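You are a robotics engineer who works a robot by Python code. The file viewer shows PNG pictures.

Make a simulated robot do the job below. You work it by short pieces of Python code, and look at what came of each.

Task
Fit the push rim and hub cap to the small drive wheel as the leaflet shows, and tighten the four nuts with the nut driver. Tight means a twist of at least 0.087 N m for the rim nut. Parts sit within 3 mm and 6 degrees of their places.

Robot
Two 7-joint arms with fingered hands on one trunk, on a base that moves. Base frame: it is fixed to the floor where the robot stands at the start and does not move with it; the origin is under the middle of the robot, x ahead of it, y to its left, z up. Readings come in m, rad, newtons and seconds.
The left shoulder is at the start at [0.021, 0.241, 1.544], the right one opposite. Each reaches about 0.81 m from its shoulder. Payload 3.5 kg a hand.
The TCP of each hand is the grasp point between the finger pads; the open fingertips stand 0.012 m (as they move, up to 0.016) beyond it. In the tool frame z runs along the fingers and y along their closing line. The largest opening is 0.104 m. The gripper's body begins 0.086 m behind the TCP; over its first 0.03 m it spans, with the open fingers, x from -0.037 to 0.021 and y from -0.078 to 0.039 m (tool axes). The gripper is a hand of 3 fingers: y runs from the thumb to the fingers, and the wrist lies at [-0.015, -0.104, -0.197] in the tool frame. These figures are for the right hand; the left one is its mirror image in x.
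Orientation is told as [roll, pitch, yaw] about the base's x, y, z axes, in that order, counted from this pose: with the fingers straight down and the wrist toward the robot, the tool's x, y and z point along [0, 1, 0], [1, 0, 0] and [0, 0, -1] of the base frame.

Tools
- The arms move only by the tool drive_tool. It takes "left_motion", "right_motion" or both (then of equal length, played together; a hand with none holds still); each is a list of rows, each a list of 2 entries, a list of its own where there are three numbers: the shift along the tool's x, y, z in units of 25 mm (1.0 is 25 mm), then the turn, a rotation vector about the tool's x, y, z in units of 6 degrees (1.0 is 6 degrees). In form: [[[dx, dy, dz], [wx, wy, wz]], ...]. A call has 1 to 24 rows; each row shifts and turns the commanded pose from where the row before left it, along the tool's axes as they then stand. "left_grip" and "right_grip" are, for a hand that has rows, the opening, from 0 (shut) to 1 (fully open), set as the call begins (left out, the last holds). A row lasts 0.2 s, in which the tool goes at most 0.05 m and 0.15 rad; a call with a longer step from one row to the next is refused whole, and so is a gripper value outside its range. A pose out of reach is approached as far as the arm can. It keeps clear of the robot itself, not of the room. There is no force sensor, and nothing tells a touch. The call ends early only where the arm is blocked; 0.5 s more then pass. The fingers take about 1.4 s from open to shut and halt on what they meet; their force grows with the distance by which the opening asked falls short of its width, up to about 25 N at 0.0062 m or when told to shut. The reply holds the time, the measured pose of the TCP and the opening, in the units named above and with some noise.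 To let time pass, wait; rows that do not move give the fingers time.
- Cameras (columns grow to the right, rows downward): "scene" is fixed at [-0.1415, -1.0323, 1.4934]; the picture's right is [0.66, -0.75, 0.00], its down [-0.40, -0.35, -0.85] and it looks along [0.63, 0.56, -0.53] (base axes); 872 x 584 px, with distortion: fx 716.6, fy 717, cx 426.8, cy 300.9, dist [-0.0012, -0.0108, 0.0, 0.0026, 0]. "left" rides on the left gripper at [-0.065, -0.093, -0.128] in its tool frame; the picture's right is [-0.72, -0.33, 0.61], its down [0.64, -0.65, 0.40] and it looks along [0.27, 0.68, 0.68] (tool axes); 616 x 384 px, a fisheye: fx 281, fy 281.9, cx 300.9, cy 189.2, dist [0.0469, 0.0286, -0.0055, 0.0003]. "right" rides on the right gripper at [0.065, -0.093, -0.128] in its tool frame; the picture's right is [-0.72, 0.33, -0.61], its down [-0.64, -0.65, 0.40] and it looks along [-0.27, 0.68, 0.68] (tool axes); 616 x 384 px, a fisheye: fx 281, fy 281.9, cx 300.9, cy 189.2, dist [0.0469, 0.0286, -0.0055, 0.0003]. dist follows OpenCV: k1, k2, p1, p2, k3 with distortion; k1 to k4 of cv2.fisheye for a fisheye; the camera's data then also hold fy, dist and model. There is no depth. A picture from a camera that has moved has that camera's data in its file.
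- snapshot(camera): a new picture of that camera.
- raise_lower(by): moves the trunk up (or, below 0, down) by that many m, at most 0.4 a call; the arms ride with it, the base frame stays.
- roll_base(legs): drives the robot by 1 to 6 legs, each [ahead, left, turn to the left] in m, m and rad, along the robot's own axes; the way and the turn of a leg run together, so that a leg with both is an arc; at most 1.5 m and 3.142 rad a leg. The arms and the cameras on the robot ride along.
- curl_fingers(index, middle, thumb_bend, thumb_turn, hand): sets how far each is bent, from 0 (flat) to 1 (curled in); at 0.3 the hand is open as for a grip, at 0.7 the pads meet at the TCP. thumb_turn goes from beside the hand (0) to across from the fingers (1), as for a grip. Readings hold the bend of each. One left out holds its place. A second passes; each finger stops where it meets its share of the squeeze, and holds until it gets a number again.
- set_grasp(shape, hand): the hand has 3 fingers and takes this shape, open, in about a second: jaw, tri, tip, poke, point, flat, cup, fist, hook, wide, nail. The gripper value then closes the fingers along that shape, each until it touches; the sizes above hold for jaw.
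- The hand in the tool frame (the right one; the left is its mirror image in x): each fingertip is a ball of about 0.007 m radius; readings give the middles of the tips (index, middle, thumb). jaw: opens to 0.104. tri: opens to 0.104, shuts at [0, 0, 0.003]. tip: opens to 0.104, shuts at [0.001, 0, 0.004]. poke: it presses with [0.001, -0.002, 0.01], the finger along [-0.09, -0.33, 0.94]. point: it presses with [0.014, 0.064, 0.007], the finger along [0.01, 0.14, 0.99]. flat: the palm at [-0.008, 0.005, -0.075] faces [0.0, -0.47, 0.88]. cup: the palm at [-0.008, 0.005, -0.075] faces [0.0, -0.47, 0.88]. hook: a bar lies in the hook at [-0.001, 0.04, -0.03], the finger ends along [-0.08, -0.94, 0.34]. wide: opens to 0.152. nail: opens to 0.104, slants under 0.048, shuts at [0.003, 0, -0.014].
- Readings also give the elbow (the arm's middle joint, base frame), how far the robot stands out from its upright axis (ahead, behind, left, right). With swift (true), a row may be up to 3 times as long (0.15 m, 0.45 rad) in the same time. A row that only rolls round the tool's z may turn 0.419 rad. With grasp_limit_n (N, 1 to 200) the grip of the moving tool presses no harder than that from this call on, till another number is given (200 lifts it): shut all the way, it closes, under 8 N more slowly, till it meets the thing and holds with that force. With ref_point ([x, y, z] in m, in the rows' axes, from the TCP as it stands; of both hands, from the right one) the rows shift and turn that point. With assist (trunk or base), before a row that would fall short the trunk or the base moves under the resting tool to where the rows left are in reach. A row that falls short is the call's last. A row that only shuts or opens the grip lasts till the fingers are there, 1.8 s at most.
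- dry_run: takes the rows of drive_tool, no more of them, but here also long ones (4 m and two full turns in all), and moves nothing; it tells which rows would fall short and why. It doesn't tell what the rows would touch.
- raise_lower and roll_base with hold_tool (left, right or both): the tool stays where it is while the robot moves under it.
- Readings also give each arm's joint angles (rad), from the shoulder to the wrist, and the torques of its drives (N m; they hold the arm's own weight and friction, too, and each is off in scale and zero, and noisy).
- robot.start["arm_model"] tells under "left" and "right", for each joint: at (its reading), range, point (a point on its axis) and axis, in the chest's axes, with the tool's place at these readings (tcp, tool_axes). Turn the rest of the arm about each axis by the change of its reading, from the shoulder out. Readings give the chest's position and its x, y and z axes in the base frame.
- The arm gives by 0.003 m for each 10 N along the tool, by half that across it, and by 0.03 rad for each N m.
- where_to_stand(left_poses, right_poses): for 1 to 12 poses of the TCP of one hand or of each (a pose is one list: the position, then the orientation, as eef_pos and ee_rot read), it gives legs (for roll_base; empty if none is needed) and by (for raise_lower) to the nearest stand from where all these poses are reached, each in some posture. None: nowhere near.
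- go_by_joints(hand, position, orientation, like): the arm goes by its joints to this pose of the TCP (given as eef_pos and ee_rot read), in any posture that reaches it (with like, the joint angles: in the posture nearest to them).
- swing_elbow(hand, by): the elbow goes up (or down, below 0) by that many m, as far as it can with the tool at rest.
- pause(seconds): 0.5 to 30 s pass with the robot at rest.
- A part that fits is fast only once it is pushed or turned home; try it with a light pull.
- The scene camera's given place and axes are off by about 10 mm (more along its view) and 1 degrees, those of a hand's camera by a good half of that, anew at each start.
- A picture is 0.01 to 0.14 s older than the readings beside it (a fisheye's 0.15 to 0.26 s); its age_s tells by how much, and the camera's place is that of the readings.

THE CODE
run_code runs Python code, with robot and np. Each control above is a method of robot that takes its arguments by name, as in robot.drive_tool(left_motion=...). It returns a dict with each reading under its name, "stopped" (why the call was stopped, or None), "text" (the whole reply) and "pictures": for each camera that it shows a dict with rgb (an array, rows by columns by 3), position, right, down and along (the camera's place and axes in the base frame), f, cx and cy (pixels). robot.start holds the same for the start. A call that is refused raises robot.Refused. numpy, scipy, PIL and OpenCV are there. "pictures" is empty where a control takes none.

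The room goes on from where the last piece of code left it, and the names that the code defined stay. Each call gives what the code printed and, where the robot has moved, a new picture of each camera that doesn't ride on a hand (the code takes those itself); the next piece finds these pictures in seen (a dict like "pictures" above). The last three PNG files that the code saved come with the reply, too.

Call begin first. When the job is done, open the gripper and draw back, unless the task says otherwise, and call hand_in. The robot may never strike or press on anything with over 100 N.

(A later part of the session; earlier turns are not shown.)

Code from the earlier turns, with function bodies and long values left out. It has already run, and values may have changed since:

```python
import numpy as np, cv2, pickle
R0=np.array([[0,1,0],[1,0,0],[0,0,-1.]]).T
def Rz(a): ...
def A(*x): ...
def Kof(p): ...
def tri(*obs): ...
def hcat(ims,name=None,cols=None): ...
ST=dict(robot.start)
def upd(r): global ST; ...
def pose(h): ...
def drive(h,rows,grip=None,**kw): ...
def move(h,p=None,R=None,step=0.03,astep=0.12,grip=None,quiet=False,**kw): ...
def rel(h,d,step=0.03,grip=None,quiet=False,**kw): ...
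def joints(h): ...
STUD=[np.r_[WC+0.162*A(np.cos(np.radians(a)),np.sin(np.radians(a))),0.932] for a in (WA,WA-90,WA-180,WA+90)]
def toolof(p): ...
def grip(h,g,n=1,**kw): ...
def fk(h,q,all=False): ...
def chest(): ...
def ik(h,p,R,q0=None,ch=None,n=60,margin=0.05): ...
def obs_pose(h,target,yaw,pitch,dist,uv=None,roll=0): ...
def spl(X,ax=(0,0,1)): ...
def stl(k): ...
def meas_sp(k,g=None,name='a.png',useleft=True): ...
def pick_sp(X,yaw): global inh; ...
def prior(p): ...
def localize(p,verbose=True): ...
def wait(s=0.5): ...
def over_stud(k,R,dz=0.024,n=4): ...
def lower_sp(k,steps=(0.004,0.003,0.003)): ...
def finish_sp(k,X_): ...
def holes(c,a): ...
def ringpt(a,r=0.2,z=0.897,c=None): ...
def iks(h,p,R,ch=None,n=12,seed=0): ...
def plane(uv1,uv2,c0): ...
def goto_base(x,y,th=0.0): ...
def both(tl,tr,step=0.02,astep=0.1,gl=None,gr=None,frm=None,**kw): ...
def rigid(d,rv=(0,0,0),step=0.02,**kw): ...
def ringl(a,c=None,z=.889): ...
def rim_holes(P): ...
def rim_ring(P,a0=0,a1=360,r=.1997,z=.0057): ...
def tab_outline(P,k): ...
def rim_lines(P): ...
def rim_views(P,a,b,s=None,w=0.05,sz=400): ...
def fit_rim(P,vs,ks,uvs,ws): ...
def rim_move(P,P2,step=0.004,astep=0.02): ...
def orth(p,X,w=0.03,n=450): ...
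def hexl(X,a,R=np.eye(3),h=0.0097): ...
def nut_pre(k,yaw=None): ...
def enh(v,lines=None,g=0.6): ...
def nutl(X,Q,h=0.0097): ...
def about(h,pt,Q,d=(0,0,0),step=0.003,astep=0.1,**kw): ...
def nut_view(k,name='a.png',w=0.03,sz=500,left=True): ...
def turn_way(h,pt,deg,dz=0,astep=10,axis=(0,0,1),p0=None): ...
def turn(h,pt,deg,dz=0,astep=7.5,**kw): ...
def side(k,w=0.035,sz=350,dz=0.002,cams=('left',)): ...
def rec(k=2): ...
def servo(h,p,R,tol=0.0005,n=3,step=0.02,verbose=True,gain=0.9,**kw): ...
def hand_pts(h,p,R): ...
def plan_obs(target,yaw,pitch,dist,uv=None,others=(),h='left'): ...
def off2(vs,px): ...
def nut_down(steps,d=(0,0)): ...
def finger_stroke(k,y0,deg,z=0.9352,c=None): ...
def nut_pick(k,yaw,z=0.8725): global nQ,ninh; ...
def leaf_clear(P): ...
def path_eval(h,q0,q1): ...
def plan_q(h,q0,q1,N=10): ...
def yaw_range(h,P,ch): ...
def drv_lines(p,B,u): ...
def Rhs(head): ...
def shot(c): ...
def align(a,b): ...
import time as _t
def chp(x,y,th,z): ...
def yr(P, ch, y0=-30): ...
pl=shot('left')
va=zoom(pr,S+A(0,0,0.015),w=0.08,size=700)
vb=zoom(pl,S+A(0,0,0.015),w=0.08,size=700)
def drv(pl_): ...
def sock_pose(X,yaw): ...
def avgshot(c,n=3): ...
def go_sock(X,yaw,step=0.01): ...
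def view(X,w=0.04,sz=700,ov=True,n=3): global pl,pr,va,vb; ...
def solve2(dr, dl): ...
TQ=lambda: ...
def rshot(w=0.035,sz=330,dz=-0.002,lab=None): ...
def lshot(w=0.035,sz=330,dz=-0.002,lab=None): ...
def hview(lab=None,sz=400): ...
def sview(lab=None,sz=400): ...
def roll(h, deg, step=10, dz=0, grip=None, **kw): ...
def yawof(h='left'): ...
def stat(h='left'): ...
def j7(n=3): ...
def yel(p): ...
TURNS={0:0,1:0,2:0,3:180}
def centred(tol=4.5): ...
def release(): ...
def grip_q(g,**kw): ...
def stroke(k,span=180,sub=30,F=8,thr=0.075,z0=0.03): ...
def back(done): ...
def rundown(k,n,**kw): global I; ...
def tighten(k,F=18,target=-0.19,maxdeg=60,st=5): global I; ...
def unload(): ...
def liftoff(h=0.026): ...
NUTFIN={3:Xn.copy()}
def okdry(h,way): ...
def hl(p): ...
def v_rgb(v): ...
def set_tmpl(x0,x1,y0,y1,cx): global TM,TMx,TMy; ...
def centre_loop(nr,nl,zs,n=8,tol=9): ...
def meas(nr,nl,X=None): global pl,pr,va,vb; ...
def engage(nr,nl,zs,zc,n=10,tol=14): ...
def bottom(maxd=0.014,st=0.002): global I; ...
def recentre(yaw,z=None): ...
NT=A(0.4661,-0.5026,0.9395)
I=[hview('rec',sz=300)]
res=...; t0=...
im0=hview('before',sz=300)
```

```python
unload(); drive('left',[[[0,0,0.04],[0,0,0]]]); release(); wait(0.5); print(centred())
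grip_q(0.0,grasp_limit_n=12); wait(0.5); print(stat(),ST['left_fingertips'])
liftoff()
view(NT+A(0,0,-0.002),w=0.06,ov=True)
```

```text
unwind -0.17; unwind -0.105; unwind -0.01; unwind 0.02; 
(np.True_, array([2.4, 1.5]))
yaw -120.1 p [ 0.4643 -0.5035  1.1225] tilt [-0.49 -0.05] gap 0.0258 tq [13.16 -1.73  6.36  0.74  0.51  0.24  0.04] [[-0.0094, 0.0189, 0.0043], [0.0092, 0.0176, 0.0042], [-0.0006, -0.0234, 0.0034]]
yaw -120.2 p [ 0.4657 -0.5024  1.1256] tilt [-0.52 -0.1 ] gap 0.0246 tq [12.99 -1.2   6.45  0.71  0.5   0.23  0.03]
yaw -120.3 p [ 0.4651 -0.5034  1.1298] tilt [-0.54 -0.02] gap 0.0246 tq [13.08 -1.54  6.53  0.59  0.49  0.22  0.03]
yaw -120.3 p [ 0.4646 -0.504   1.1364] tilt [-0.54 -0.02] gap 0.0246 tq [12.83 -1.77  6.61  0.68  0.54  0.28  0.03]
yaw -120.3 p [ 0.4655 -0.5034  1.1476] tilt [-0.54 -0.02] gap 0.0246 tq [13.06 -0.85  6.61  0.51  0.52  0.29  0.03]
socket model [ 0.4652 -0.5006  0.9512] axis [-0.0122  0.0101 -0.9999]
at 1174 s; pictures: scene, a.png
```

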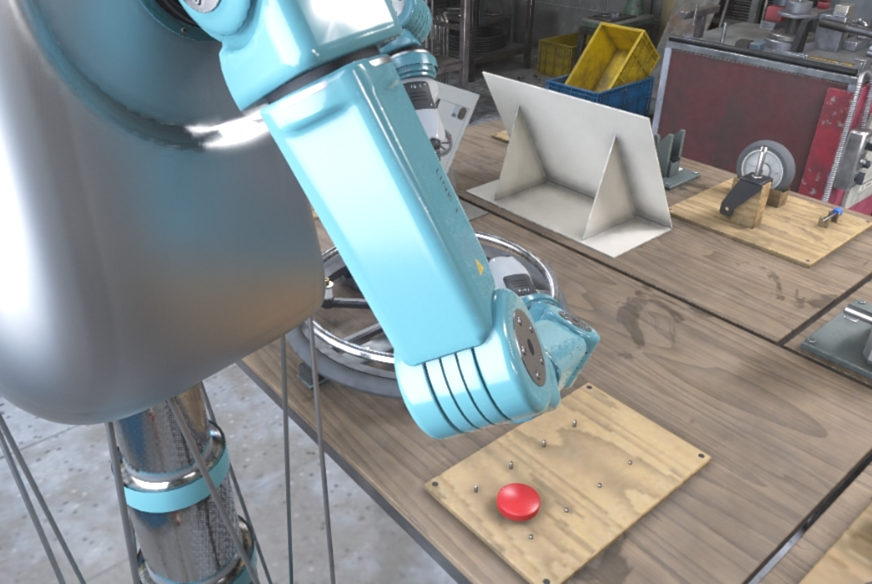

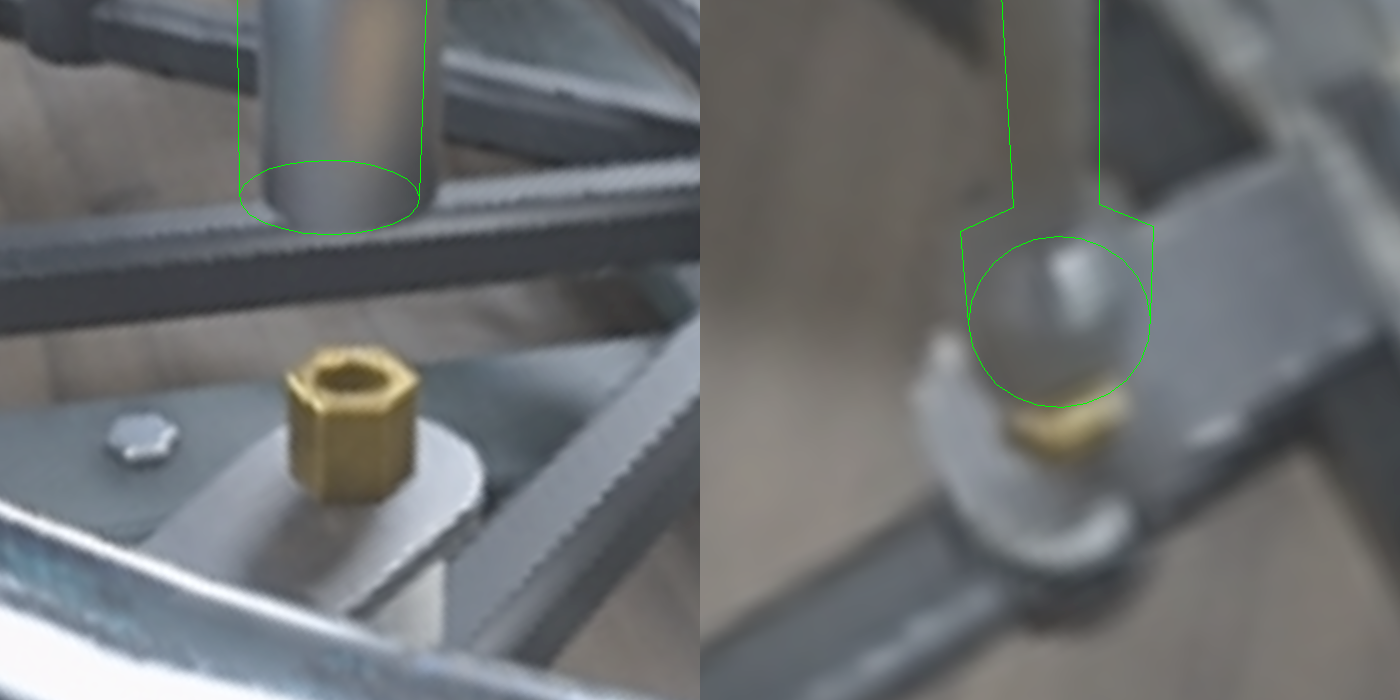

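```python
Xs,e1=tri((va,(352,194)),(vb,(365,322))); Xn,e2=tri((va,(353,378)),(vb,(362,385)))
print(Xs,e1,Xn,e2); NUTFIN[2]=Xn.copy()
rel('left',A(0,0,0.035),step=0.01); roll('left',-80,step=10); print(stat())
q0r=np.array([0.1,0.3,-0.5,1.2,2.3,-0.5,-2.1])
for kk,bs in ((1,[(0.12,-0.427,-25),(0.105,-0.52,-15),(0.105,-0.52,-25),(0.09,-0.60,-15)]),(0,[(0.12,-0.427,-10),(0.12,-0.427,-20),(0.14,-0.33,-10),(0.14,-0.33,-18)])):
    Sx=A(STUD[kk][0],STUD[kk][1],0.94)
    for b in bs:
        for z in (1.36,1.42):
            ch=chp(*b,z); s=''
            for yw,d in ((-10,0.18),(10,0.18),(30,0.18),(50,0.18),(0,0.23),(20,0.23)):
                o=obs_pose('right',Sx,yw,-44,d,(100,195)); q,e,_=ik('right',o[0],o[1],q0=q0r,ch=ch,n=80)
                s+=f' {yw}/{d}:'+(f'ok(j2 {q[1]:.2f},el {q[3]:.2f})' if e<0.001 else 'no')
            print(kk,b,z,yr(A(Sx[0],Sx[1],1.125),ch),s)
```

```text
[ 0.4658 -0.5009  0.9512] [13.8 13.9] [ 0.4659 -0.501   0.9338] [12.2 12.3]
left at [ 0.4652 -0.5016  1.1822] moved mm [-0.3  1.8 34.6] gap 0.0246
yaw -39.9 p [ 0.4651 -0.5017  1.1837] tilt [-0.43 -0.24] gap 0.0255 tq [11.42 -1.32  6.65  0.4  -0.66  0.17  0.05]
1 (0.12, -0.427, -25) 1.36 [-130, 75]  -10/0.18:ok(j2 -0.08,el 1.20) 10/0.18:ok(j2 0.02,el 0.92) 30/0.18:no 50/0.18:no 0/0.23:ok(j2 0.27,el 1.43) 20/0.23:ok(j2 0.20,el 1.00)
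1 (0.12, -0.427, -25) 1.42 [-125, 70]  -10/0.18:no 10/0.18:ok(j2 -0.24,el 0.36) 30/0.18:no 50/0.18:no 0/0.23:ok(j2 0.01,el 1.18) 20/0.23:ok(j2 -0.01,el 0.62)
1 (0.105, -0.52, -15) 1.36 [-115, 80]  -10/0.18:ok(j2 -0.27,el 1.23) 10/0.18:ok(j2 0.04,el 1.09) 30/0.18:ok(j2 -0.11,el 0.46) 50/0.18:no 0/0.23:ok(j2 0.14,el 1.51) 20/0.23:ok(j2 0.31,el 1.24)
1 (0.105, -0.52, -15) 1.42 [-110, 75]  -10/0.18:ok(j2 -0.29,el 0.92) 10/0.18:ok(j2 -0.31,el 0.73) 30/0.18:no 50/0.18:no 0/0.23:ok(j2 -0.19,el 1.27) 20/0.23:ok(j2 0.06,el 0.97)
1 (0.105, -0.52, -25) 1.36 [-140, 105]  -10/0.18:ok(j2 -0.35,el 1.00) 10/0.18:ok(j2 -0.28,el 0.77) 30/0.18:no 50/0.18:no 0/0.23:ok(j2 0.01,el 1.32) 20/0.23:ok(j2 0.04,el 0.97)
1 (0.105, -0.52, -25) 1.42 [-135, 100]  -10/0.18:ok(j2 -0.35,el 0.57) 10/0.18:no 30/0.18:no 50/0.18:no 0/0.23:ok(j2 -0.30,el 1.06) 20/0.23:ok(j2 -0.21,el 0.56)
1 (0.09, -0.6, -15) 1.36 [-115, 95]  -10/0.18:ok(j2 -0.35,el 0.92) 10/0.18:ok(j2 -0.28,el 0.84) 30/0.18:no 50/0.18:no 0/0.23:ok(j2 -0.13,el 1.31) 20/0.23:ok(j2 0.09,el 1.10)
1 (0.09, -0.6, -15) 1.42 [-110, 90]  -10/0.18:no 10/0.18:no 30/0.18:no 50/0.18:no 0/0.23:ok(j2 -0.33,el 1.05) 20/0.23:ok(j2 -0.22,el 0.78)
0 (0.12, -0.427, -10) 1.36 [-100, 95]  -10/0.18:ok(j2 -0.35,el 0.74) 10/0.18:ok(j2 -0.34,el 0.76) 30/0.18:no 50/0.18:no 0/0.23:ok(j2 -0.26,el 1.23) 20/0.23:ok(j2 0.04,el 1.09)
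0 (0.12, -0.427, -10) 1.42 [-95, 90]  -10/0.18:no 10/0.18:no 30/0.18:no 50/0.18:no 0/0.23:ok(j2 -0.35,el 0.95) 20/0.23:ok(j2 -0.35,el 0.76)
0 (0.12, -0.427, -20) 1.36 [-125, 120]  -10/0.18:no 10/0.18:no 30/0.18:no 50/0.18:no 0/0.23:ok(j2 -0.35,el 1.01) 20/0.23:ok(j2 -0.25,el 0.78)
0 (0.12, -0.427, -20) 1.42 [-120, 115]  -10/0.18:no 10/0.18:no 30/0.18:no 50/0.18:no 0/0.23:ok(j2 -0.35,el 0.64) 20/0.23:no
0 (0.14, -0.33, -10) 1.36 [-105, 75]  -10/0.18:ok(j2 -0.33,el 1.23) 10/0.18:ok(j2 0.04,el 1.15) 30/0.18:ok(j2 -0.02,el 0.70) 50/0.18:no 0/0.23:ok(j2 0.08,el 1.53) 20/0.23:ok(j2 0.34,el 1.33)
0 (0.14, -0.33, -10) 1.42 [-100, 75]  -10/0.18:ok(j2 -0.32,el 0.93) 10/0.18:ok(j2 -0.35,el 0.82) 30/0.18:no 50/0.18:no 0/0.23:ok(j2 -0.31,el 1.30) 20/0.23:ok(j2 0.08,el 1.07)
0 (0.14, -0.33, -18) 1.36 [-125, 95]  -10/0.18:ok(j2 -0.35,el 1.06) 10/0.18:ok(j2 -0.16,el 0.93) 30/0.18:no 50/0.18:no 0/0.23:ok(j2 -0.01,el 1.39) 20/0.23:ok(j2 0.16,el 1.13)
0 (0.14, -0.33, -18) 1.42 [-120, 90]  -10/0.18:ok(j2 -0.35,el 0.68) 10/0.18:no 30/0.18:no 50/0.18:no 0/0.23:ok(j2 -0.32,el 1.14) 20/0.23:ok(j2 -0.12,el 0.82)
at 1177 s; pictures: scene
```

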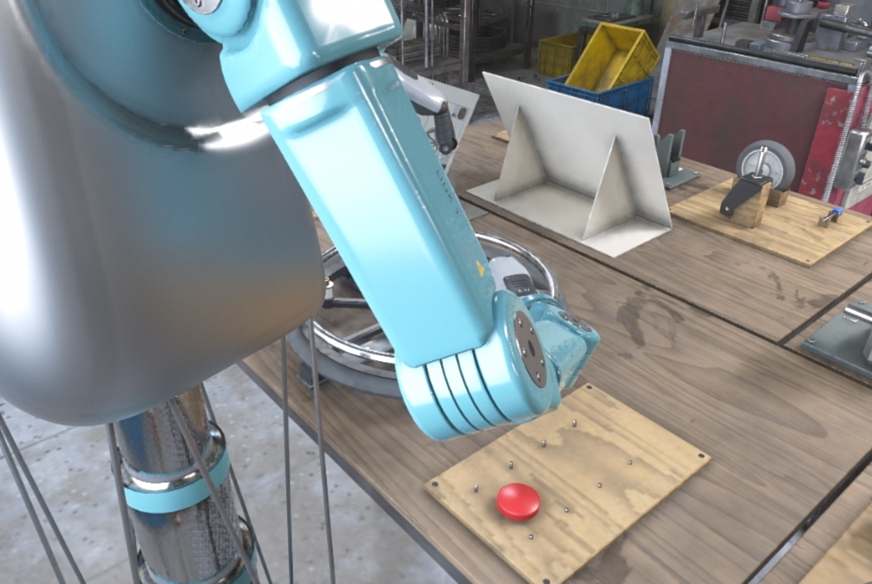

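```python
rel('right',A(0,0,0.05),step=0.02)
r=robot.raise_lower(by=-0.105,hold_tool='both'); upd(r); print(r['stopped']); print(stat(), pose('right')[0]); joints('left'); joints('right')
r=robot.roll_base(legs=[[0,0,np.radians(-24)]]); upd(r); print(r['stopped'], ST['robot x, y, heading']); print(stat(), pose('right')[0])
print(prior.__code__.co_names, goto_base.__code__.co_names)
```

```text
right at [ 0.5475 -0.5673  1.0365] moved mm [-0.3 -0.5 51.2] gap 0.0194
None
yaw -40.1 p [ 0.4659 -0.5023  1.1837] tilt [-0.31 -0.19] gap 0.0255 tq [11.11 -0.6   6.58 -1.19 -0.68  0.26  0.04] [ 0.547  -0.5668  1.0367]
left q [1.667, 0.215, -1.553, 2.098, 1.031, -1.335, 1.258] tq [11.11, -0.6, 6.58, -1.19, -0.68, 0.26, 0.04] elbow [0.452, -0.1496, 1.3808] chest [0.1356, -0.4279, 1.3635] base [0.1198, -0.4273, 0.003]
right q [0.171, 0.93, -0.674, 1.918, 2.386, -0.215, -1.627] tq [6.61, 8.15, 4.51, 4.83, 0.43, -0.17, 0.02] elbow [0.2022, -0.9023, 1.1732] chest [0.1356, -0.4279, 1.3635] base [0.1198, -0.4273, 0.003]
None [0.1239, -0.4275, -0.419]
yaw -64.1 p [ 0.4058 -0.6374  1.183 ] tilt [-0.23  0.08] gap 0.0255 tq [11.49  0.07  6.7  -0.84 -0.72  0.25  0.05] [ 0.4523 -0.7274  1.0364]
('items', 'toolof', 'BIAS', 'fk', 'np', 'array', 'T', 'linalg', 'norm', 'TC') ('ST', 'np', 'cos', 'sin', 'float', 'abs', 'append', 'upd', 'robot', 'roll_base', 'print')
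at 1181 s; pictures: scene
```

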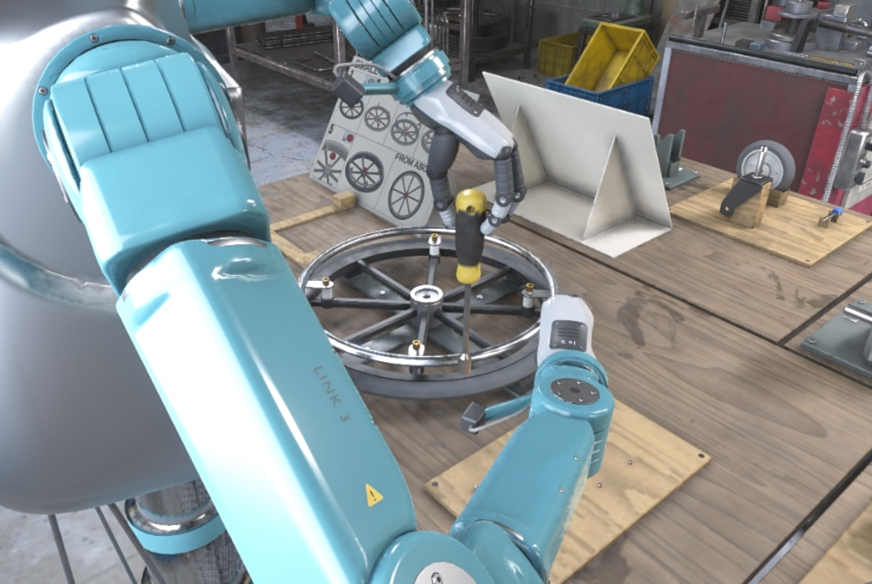

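```python
k=1; S=A(STUD[k][0],STUD[k][1],0.94); NT=A(S[0],S[1],0.9395)
P=A(S[0],S[1],1.183)
if okdry('left',[(P,Rz(-65)@R0)]):
    move('left',P,Rz(-65)@R0,step=0.025)
print([ (y,okdry('left',[(P-A(0,0,0.06),Rz(-65)@R0),(P-A(0,0,0.06),Rz(y)@R0)])) for y in (55,65,75,-115,-125,-135)])
for yw,d in ((15,0.19),(10,0.18),(10,0.2)):
    o=plan_obs(S,yw,-44,d,(100,195),h='right')
    way=[(o[0]+A(0,0,0.04),o[1]),(o[0],o[1])]
    if okdry('right',way):
        for P_,R_ in way: move('right',P_,R_,step=0.025)
        break
joints('right')
go_sock(NT+A(0,0,0.018),-65,step=0.007)
wait(0.7); print(stat()); joints('left')
view(NT+A(0,0,0.005),w=0.06,ov=True)
```

```text
left at [ 0.6903 -0.5412  1.183 ] err mm [-1.1 -0.   0. ] deg [ 0.1  -0.08  0.26] gap 0.0256
[(55, True), (65, True), (75, True), (-115, True), (-125, True), (-135, True)]
P [ 0.7029 -0.6506  0.9939] cam [ 0.5458 -0.6276  1.0262] az 31.0 el 27.0 ik 0.0 [ 0.69  0.11 -0.83  0.98  2.07 -0.09 -1.55] leaf 0.477 minz 0.981 other []
right at [ 0.7039 -0.6533  1.0341] err mm [ 1.  -2.7  0.2] deg [-0.05  0.04 -0.09] gap 0.0194
right at [ 0.7035 -0.6476  0.9944] err mm [0.6 3.  0.5] deg [-0.05  0.04  0.03] gap 0.0194
right q [0.675, 0.084, -0.789, 0.956, 2.063, -0.113, -1.583] tq [14.58, -2.47, 2.6, 6.18, 0.23, -0.07, 0.04] elbow [0.2326, -0.7449, 1.1312] chest [0.1327, -0.4328, 1.3631] base [0.1239, -0.4275, -0.417]
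left at [ 0.6894 -0.5417  1.1547] err mm [-0.5  0.1 -0.3] deg [ 0.32 -0.02  0.25] gap 0.0254
yaw -64.7 p [ 0.6894 -0.5417  1.1549] tilt [0.74 0.04] gap 0.0254 tq [14.69 -0.13  7.14 -0.43 -0.06  0.65  0.02]
left q [1.56, 0.642, -1.534, 1.511, 1.401, -0.937, 0.194] tq [14.69, -0.13, 7.14, -0.43, -0.06, 0.65, 0.02] elbow [0.5493, -0.1797, 1.3532] chest [0.1328, -0.4328, 1.3631] base [0.1239, -0.4275, -0.417]
socket model [ 0.6918 -0.5397  0.9574] axis [ 0.0046  0.0046 -1.    ]
at 1191 s; pictures: scene, a.png
```

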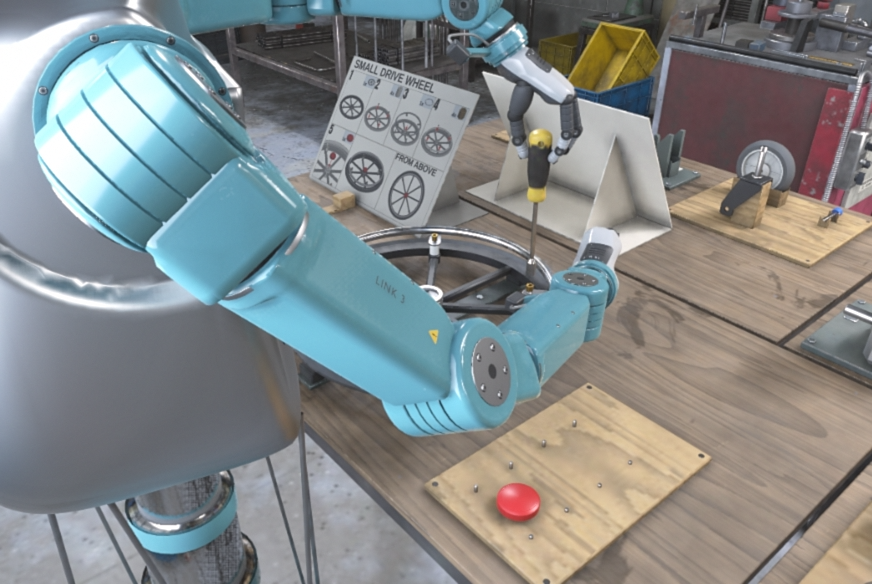

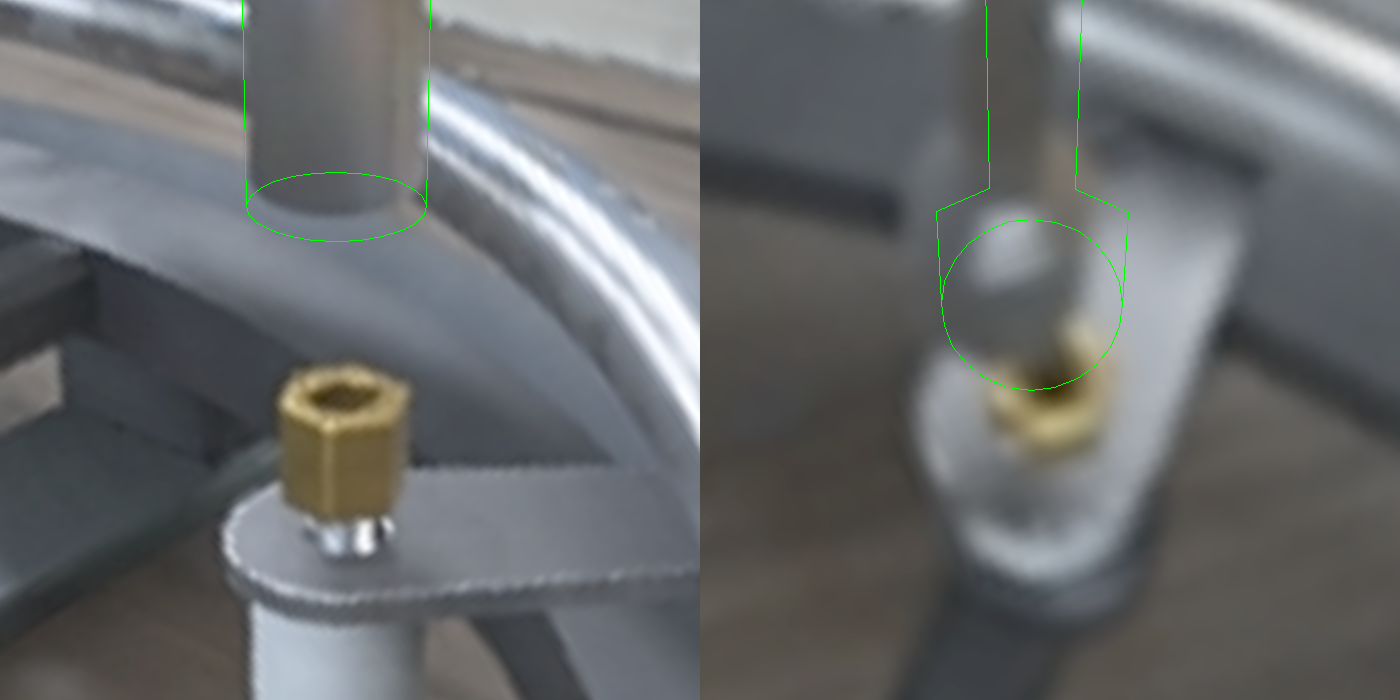

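```python
Xn,e2=tri((va,(344,397)),(vb,(350,385))); Xs,e1=tri((va,(336,182)),(vb,(307,285))); print(Xn,e2,Xs,e1)
tl,Rl_=toolof(pl); sk_l=Rl_.T@(Xs-tl); print(sk_l)
NT=Xn.copy()
d=solve2(336-344,307-350); print(d)
rel('left',-d+A(0,0,NT[2]+0.004-Xs[2]),step=0.003); wait(0.7); print(stat())
view(NT+A(0,0,0.002),ov=False)
```

```text
[ 0.6902 -0.5407  0.9401] [6.1 6. ] [ 0.6938 -0.5385  0.9586] [0.7 0.7]
[ 0.0004 -0.0018  0.1959]
[0.003  0.0025 0.    ]
left at [ 0.6871 -0.5417  1.14  ] moved mm [ -2.3   0.  -14.9] gap 0.0256
yaw -64.7 p [ 0.6871 -0.5415  1.1402] tilt [0.74 0.04] gap 0.0256 tq [14.6   0.07  7.16 -0.35 -0.06  0.67  0.02]
socket model [ 0.691  -0.5398  0.9444] axis [ 0.0134  0.0088 -0.9999]
at 1193 s; pictures: scene, a.png
```

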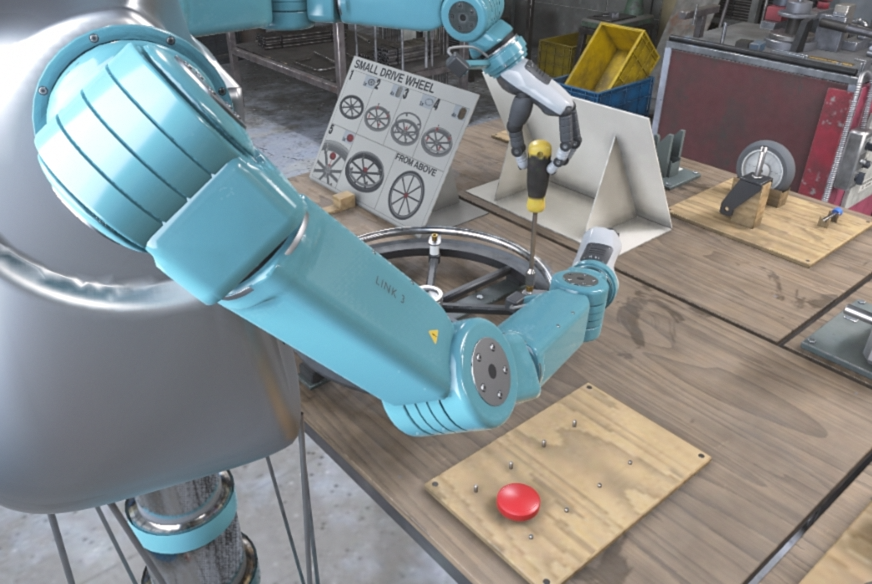

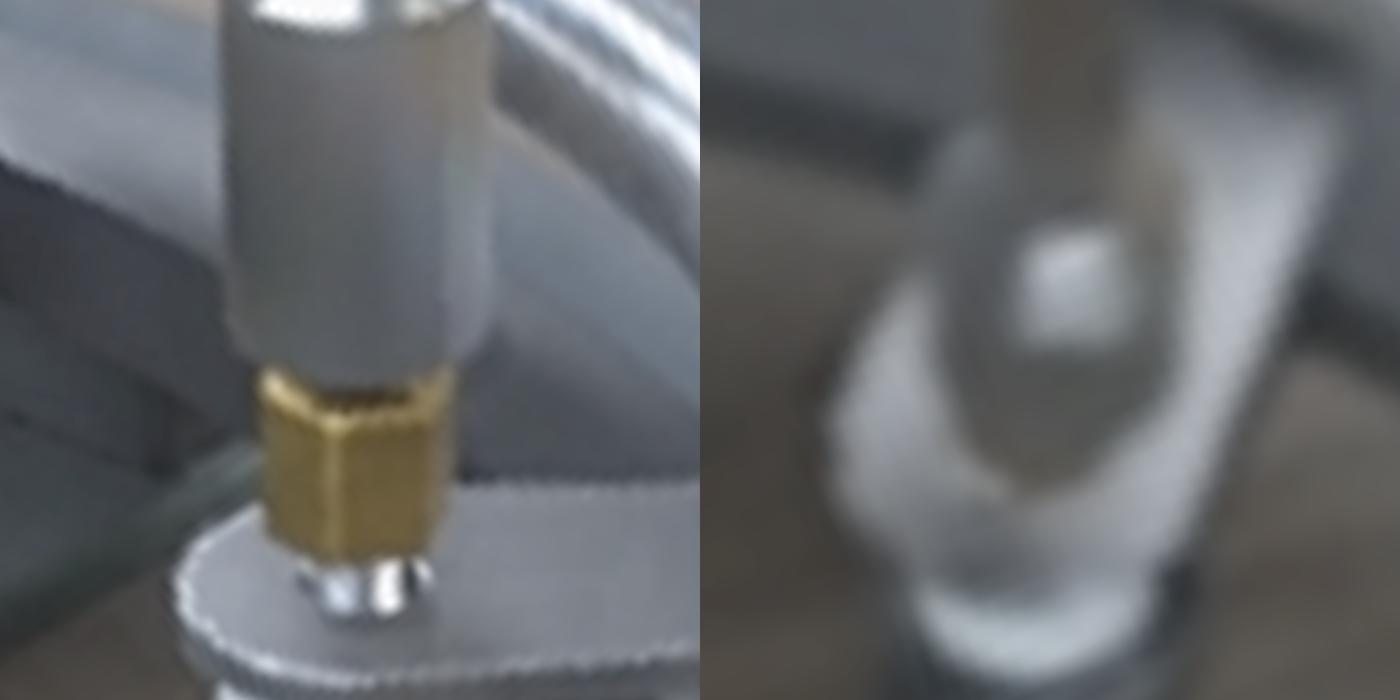

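```python
d=solve2(3,8)
rel('left',-d*0.7+A(0,0,-0.0035),step=0.002); wait(0.6); print(stat())
view(NT+A(0,0,0.002),ov=False,sz=500)
```

```text
left at [ 0.6881 -0.542   1.1382] moved mm [ 1.  -0.5 -2. ] gap 0.0256
yaw -64.7 p [ 0.6882 -0.5419  1.1379] tilt [0.74 0.04] gap 0.0256 tq [14.54 -0.11  7.15 -0.26 -0.06  0.64  0.02]
socket model [ 0.6922 -0.5404  0.9413] axis [ 0.0147  0.0079 -0.9999]
at 1194 s; pictures: scene, a.png
```

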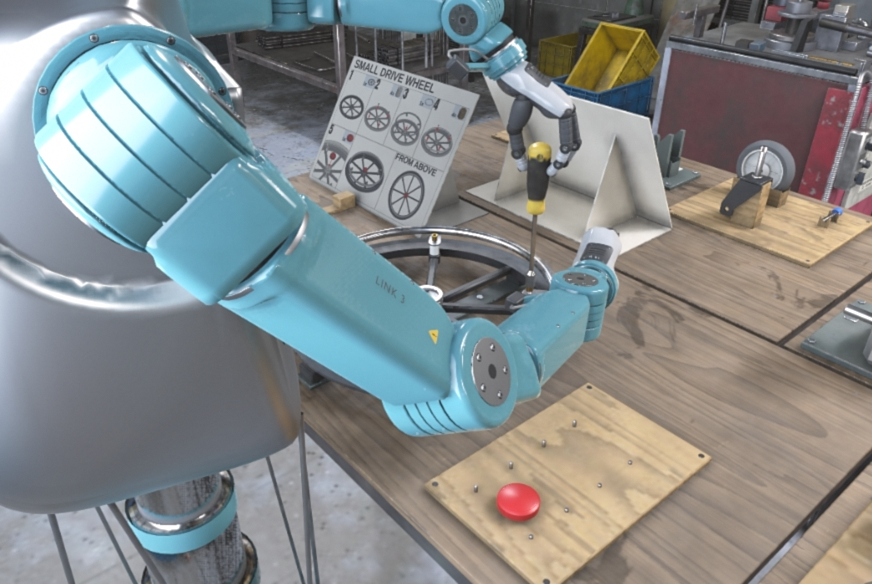

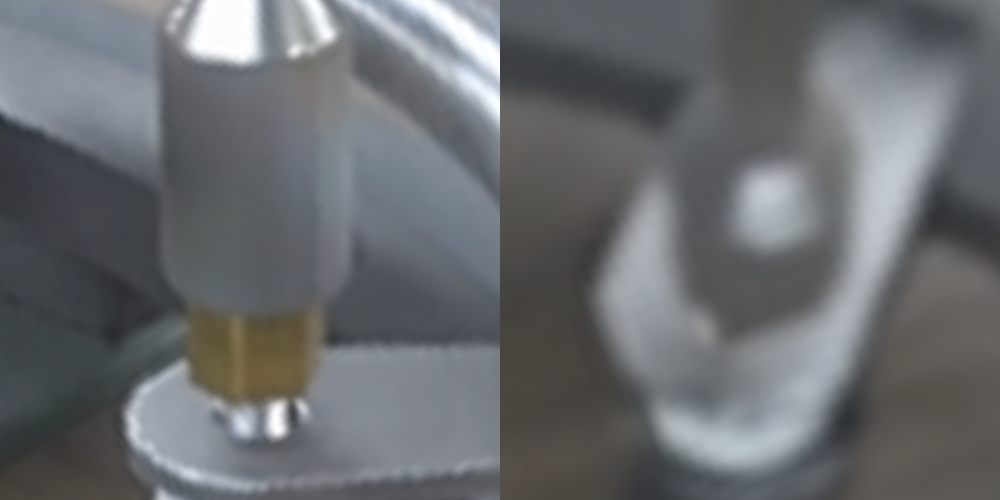

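```python
bottom()
```

```text
2 [ 0.6868 -0.5428  1.137 ] [-1.91 -0.43 -1.17 -0.34 -0.08 -0.17 -0.03]
at 1195 s; pictures: scene, a.png
```

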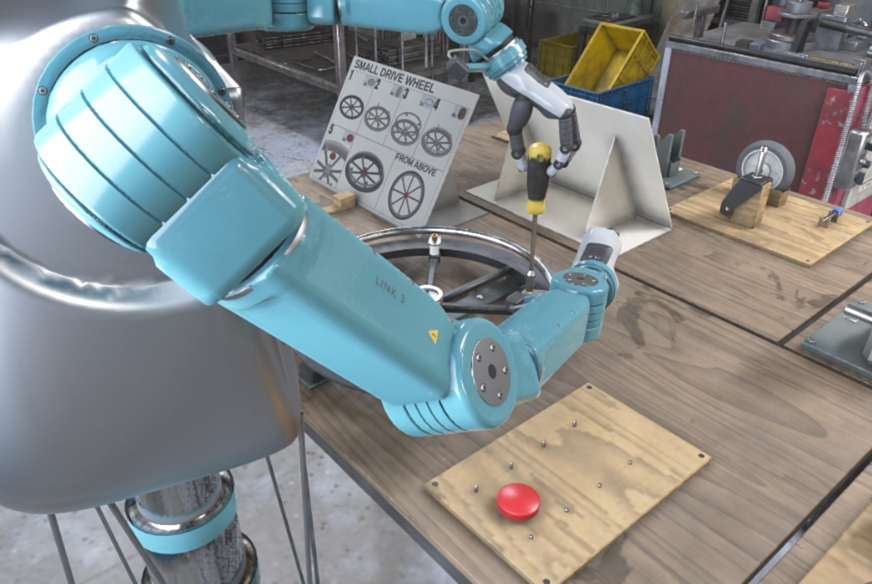

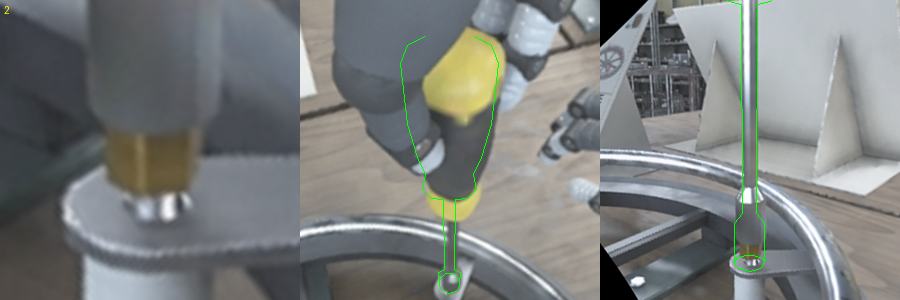

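```python
I=[rshot(sz=260)];J=[lshot(sz=260)]
print(stat())
for i in range(5):
    roll('left',6,step=3); wait(0.5); print(stat()); I.append(rshot(sz=260,lab=i));J.append(lshot(sz=260))
    if ST['left_joint torques'][0]>14.2: break
hcat(I+J,'a.png',len(I))
```

```text
yaw -64.6 p [ 0.6868 -0.5428  1.137 ] tilt [1.   0.03] gap 0.0255 tq [12.63 -0.54  5.98 -0.6  -0.14  0.47 -0.01]
yaw -70.7 p [ 0.6863 -0.5434  1.1357] tilt [ 0.92 -0.04] gap 0.0256 tq [12.7  -0.2   5.63 -0.3  -0.01  0.29  0.01]
yaw -76.6 p [ 0.6859 -0.5436  1.1357] tilt [ 0.98 -0.18] gap 0.0261 tq [12.78 -0.26  5.43 -0.21  0.02  0.26 -0.01]
yaw -82.6 p [ 0.6861 -0.5429  1.1357] tilt [ 0.81 -0.01] gap 0.0261 tq [13.03 -0.18  5.38 -0.09  0.07  0.24  0.01]
yaw -89.0 p [ 0.6862 -0.5436  1.1356] tilt [ 0.8  -0.16] gap 0.0261 tq [13.28 -0.23  5.29  0.04  0.13  0.25  0.01]
yaw -94.7 p [ 0.6854 -0.5424  1.1359] tilt [ 0.91 -0.13] gap 0.0261 tq [12.89 -0.28  4.71  0.02  0.1   0.18 -0.01]
at 1201 s; pictures: scene, a.png
```

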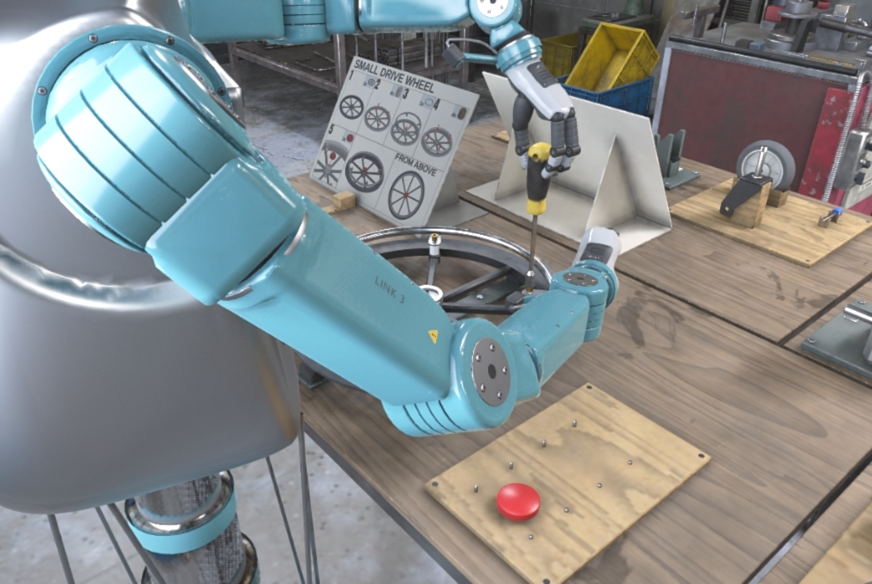

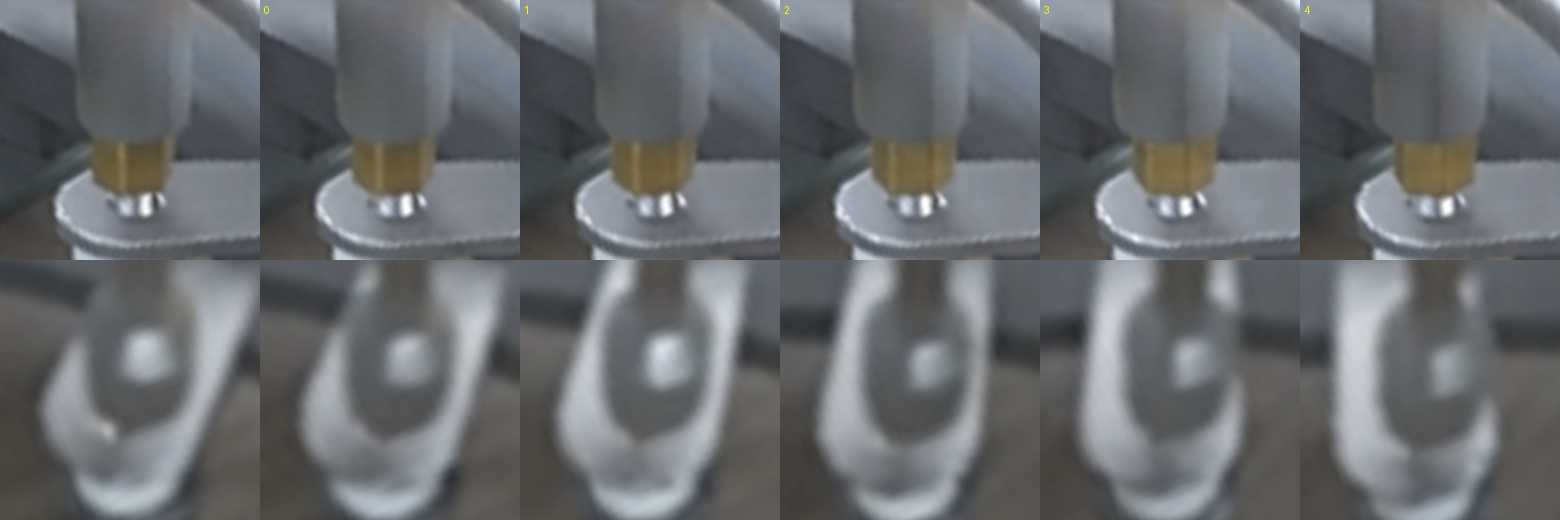

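```python
TURNS[1]+=30
rel('left',A(0,0,0.0018),step=0.001); wait(0.6); print(stat())
view(NT+A(0,0,0.002),ov=False)
hcat([hview(sz=400),sview(sz=400)],'b.png')
```

```text
left at [ 0.6861 -0.5428  1.1363] moved mm [ 0.7 -0.4  0.4] gap 0.0261
yaw -94.8 p [ 0.6864 -0.543   1.1363] tilt [ 0.8  -0.01] gap 0.0261 tq [14.49 -0.21  5.96  0.18  0.32  0.35  0.02]
socket model [ 0.6917 -0.5411  0.9405] axis [ 0.0169  0.008  -0.9998]
at 1203 s; pictures: scene, a.png, b.png
```

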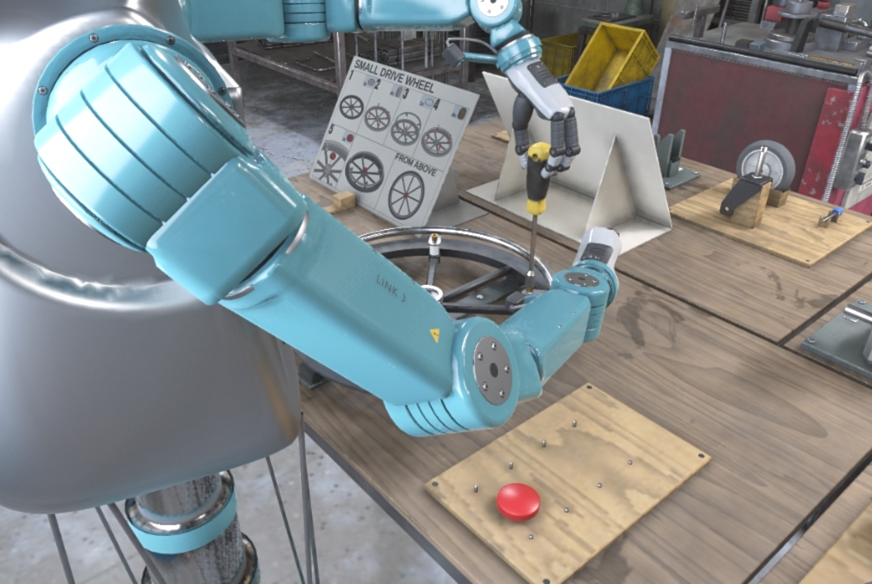

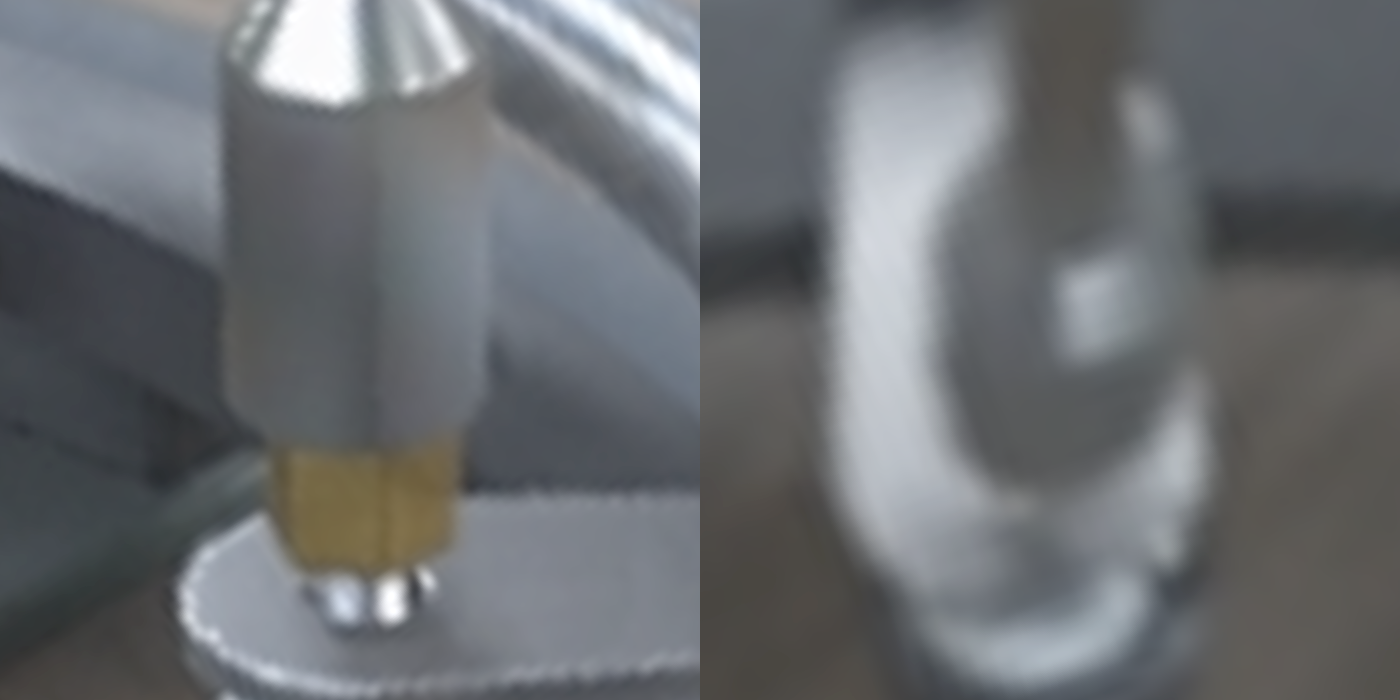

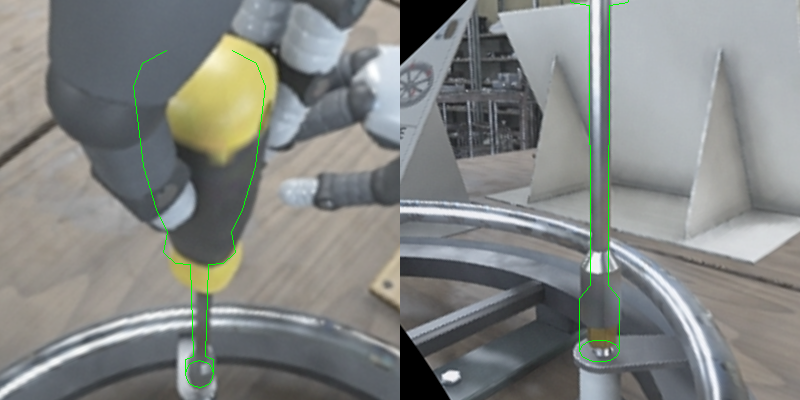

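```python
rel('left',A(0,0,0.006),step=0.002); wait(0.6); print(stat())
roll('left',-30,step=6); wait(0.6); print(stat())
view(NT+A(0,0,0.002),ov=False)
```

```text
left at [ 0.6878 -0.5437  1.1419] moved mm [ 1.4 -0.7  5.6] gap 0.0261
yaw -94.8 p [ 0.6879 -0.5436  1.1419] tilt [ 0.79 -0.12] gap 0.0261 tq [15.21 -0.15  6.56  0.19  0.43  0.46  0.03]
yaw -64.9 p [ 0.6875 -0.544   1.1418] tilt [ 0.59 -0.17] gap 0.0261 tq [14.38 -0.59  7.19 -0.43 -0.04  0.64  0.  ]
socket model [ 0.6901 -0.5413  0.9458] axis [ 0.0081  0.0082 -0.9999]
at 1206 s; pictures: scene, a.png
```

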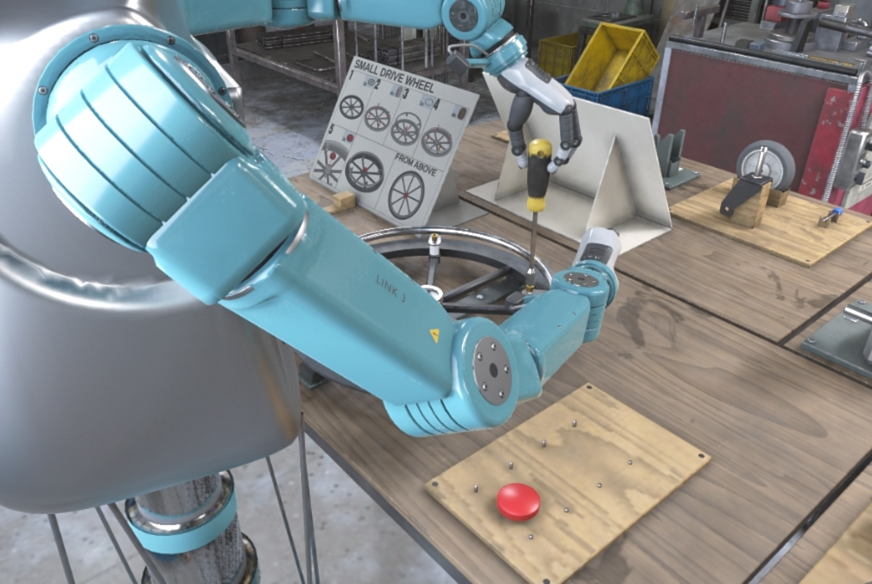

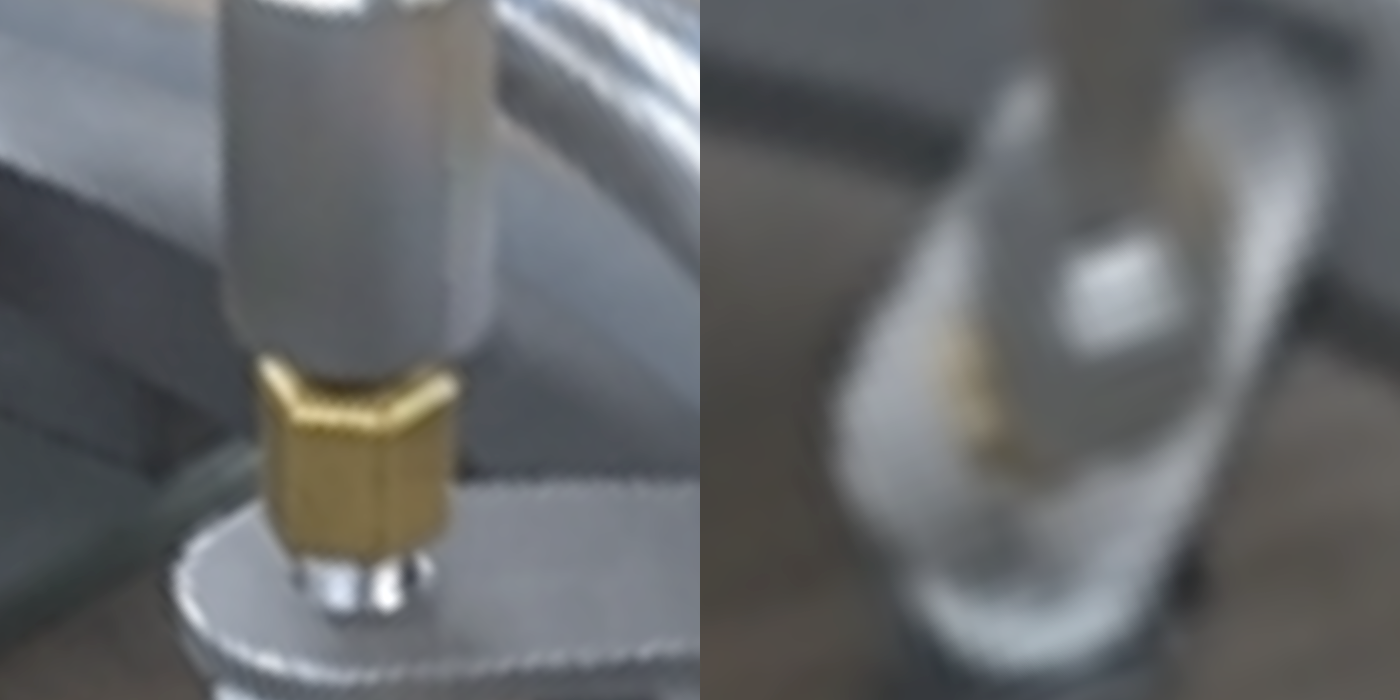

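```python
d=solve2(0,70); print(d)
rel('left',-d,step=0.002); roll('left',35,step=6); wait(0.7); print(stat())
view(NT+A(0,0,0.002),ov=False)
```

```text
[-0.004  -0.0023  0.    ]
left at [ 0.6909 -0.5407  1.1422] moved mm [3.4 3.3 0.4] gap 0.0261
yaw -99.8 p [ 0.6907 -0.5408  1.1423] tilt [0.53 0.03] gap 0.0252 tq [15.71  0.36  6.24  0.38  0.5   0.38  0.04]
socket model [ 0.695  -0.538   0.9465] axis [ 0.014   0.0096 -0.9999]
at 1209 s; pictures: scene, a.png
```

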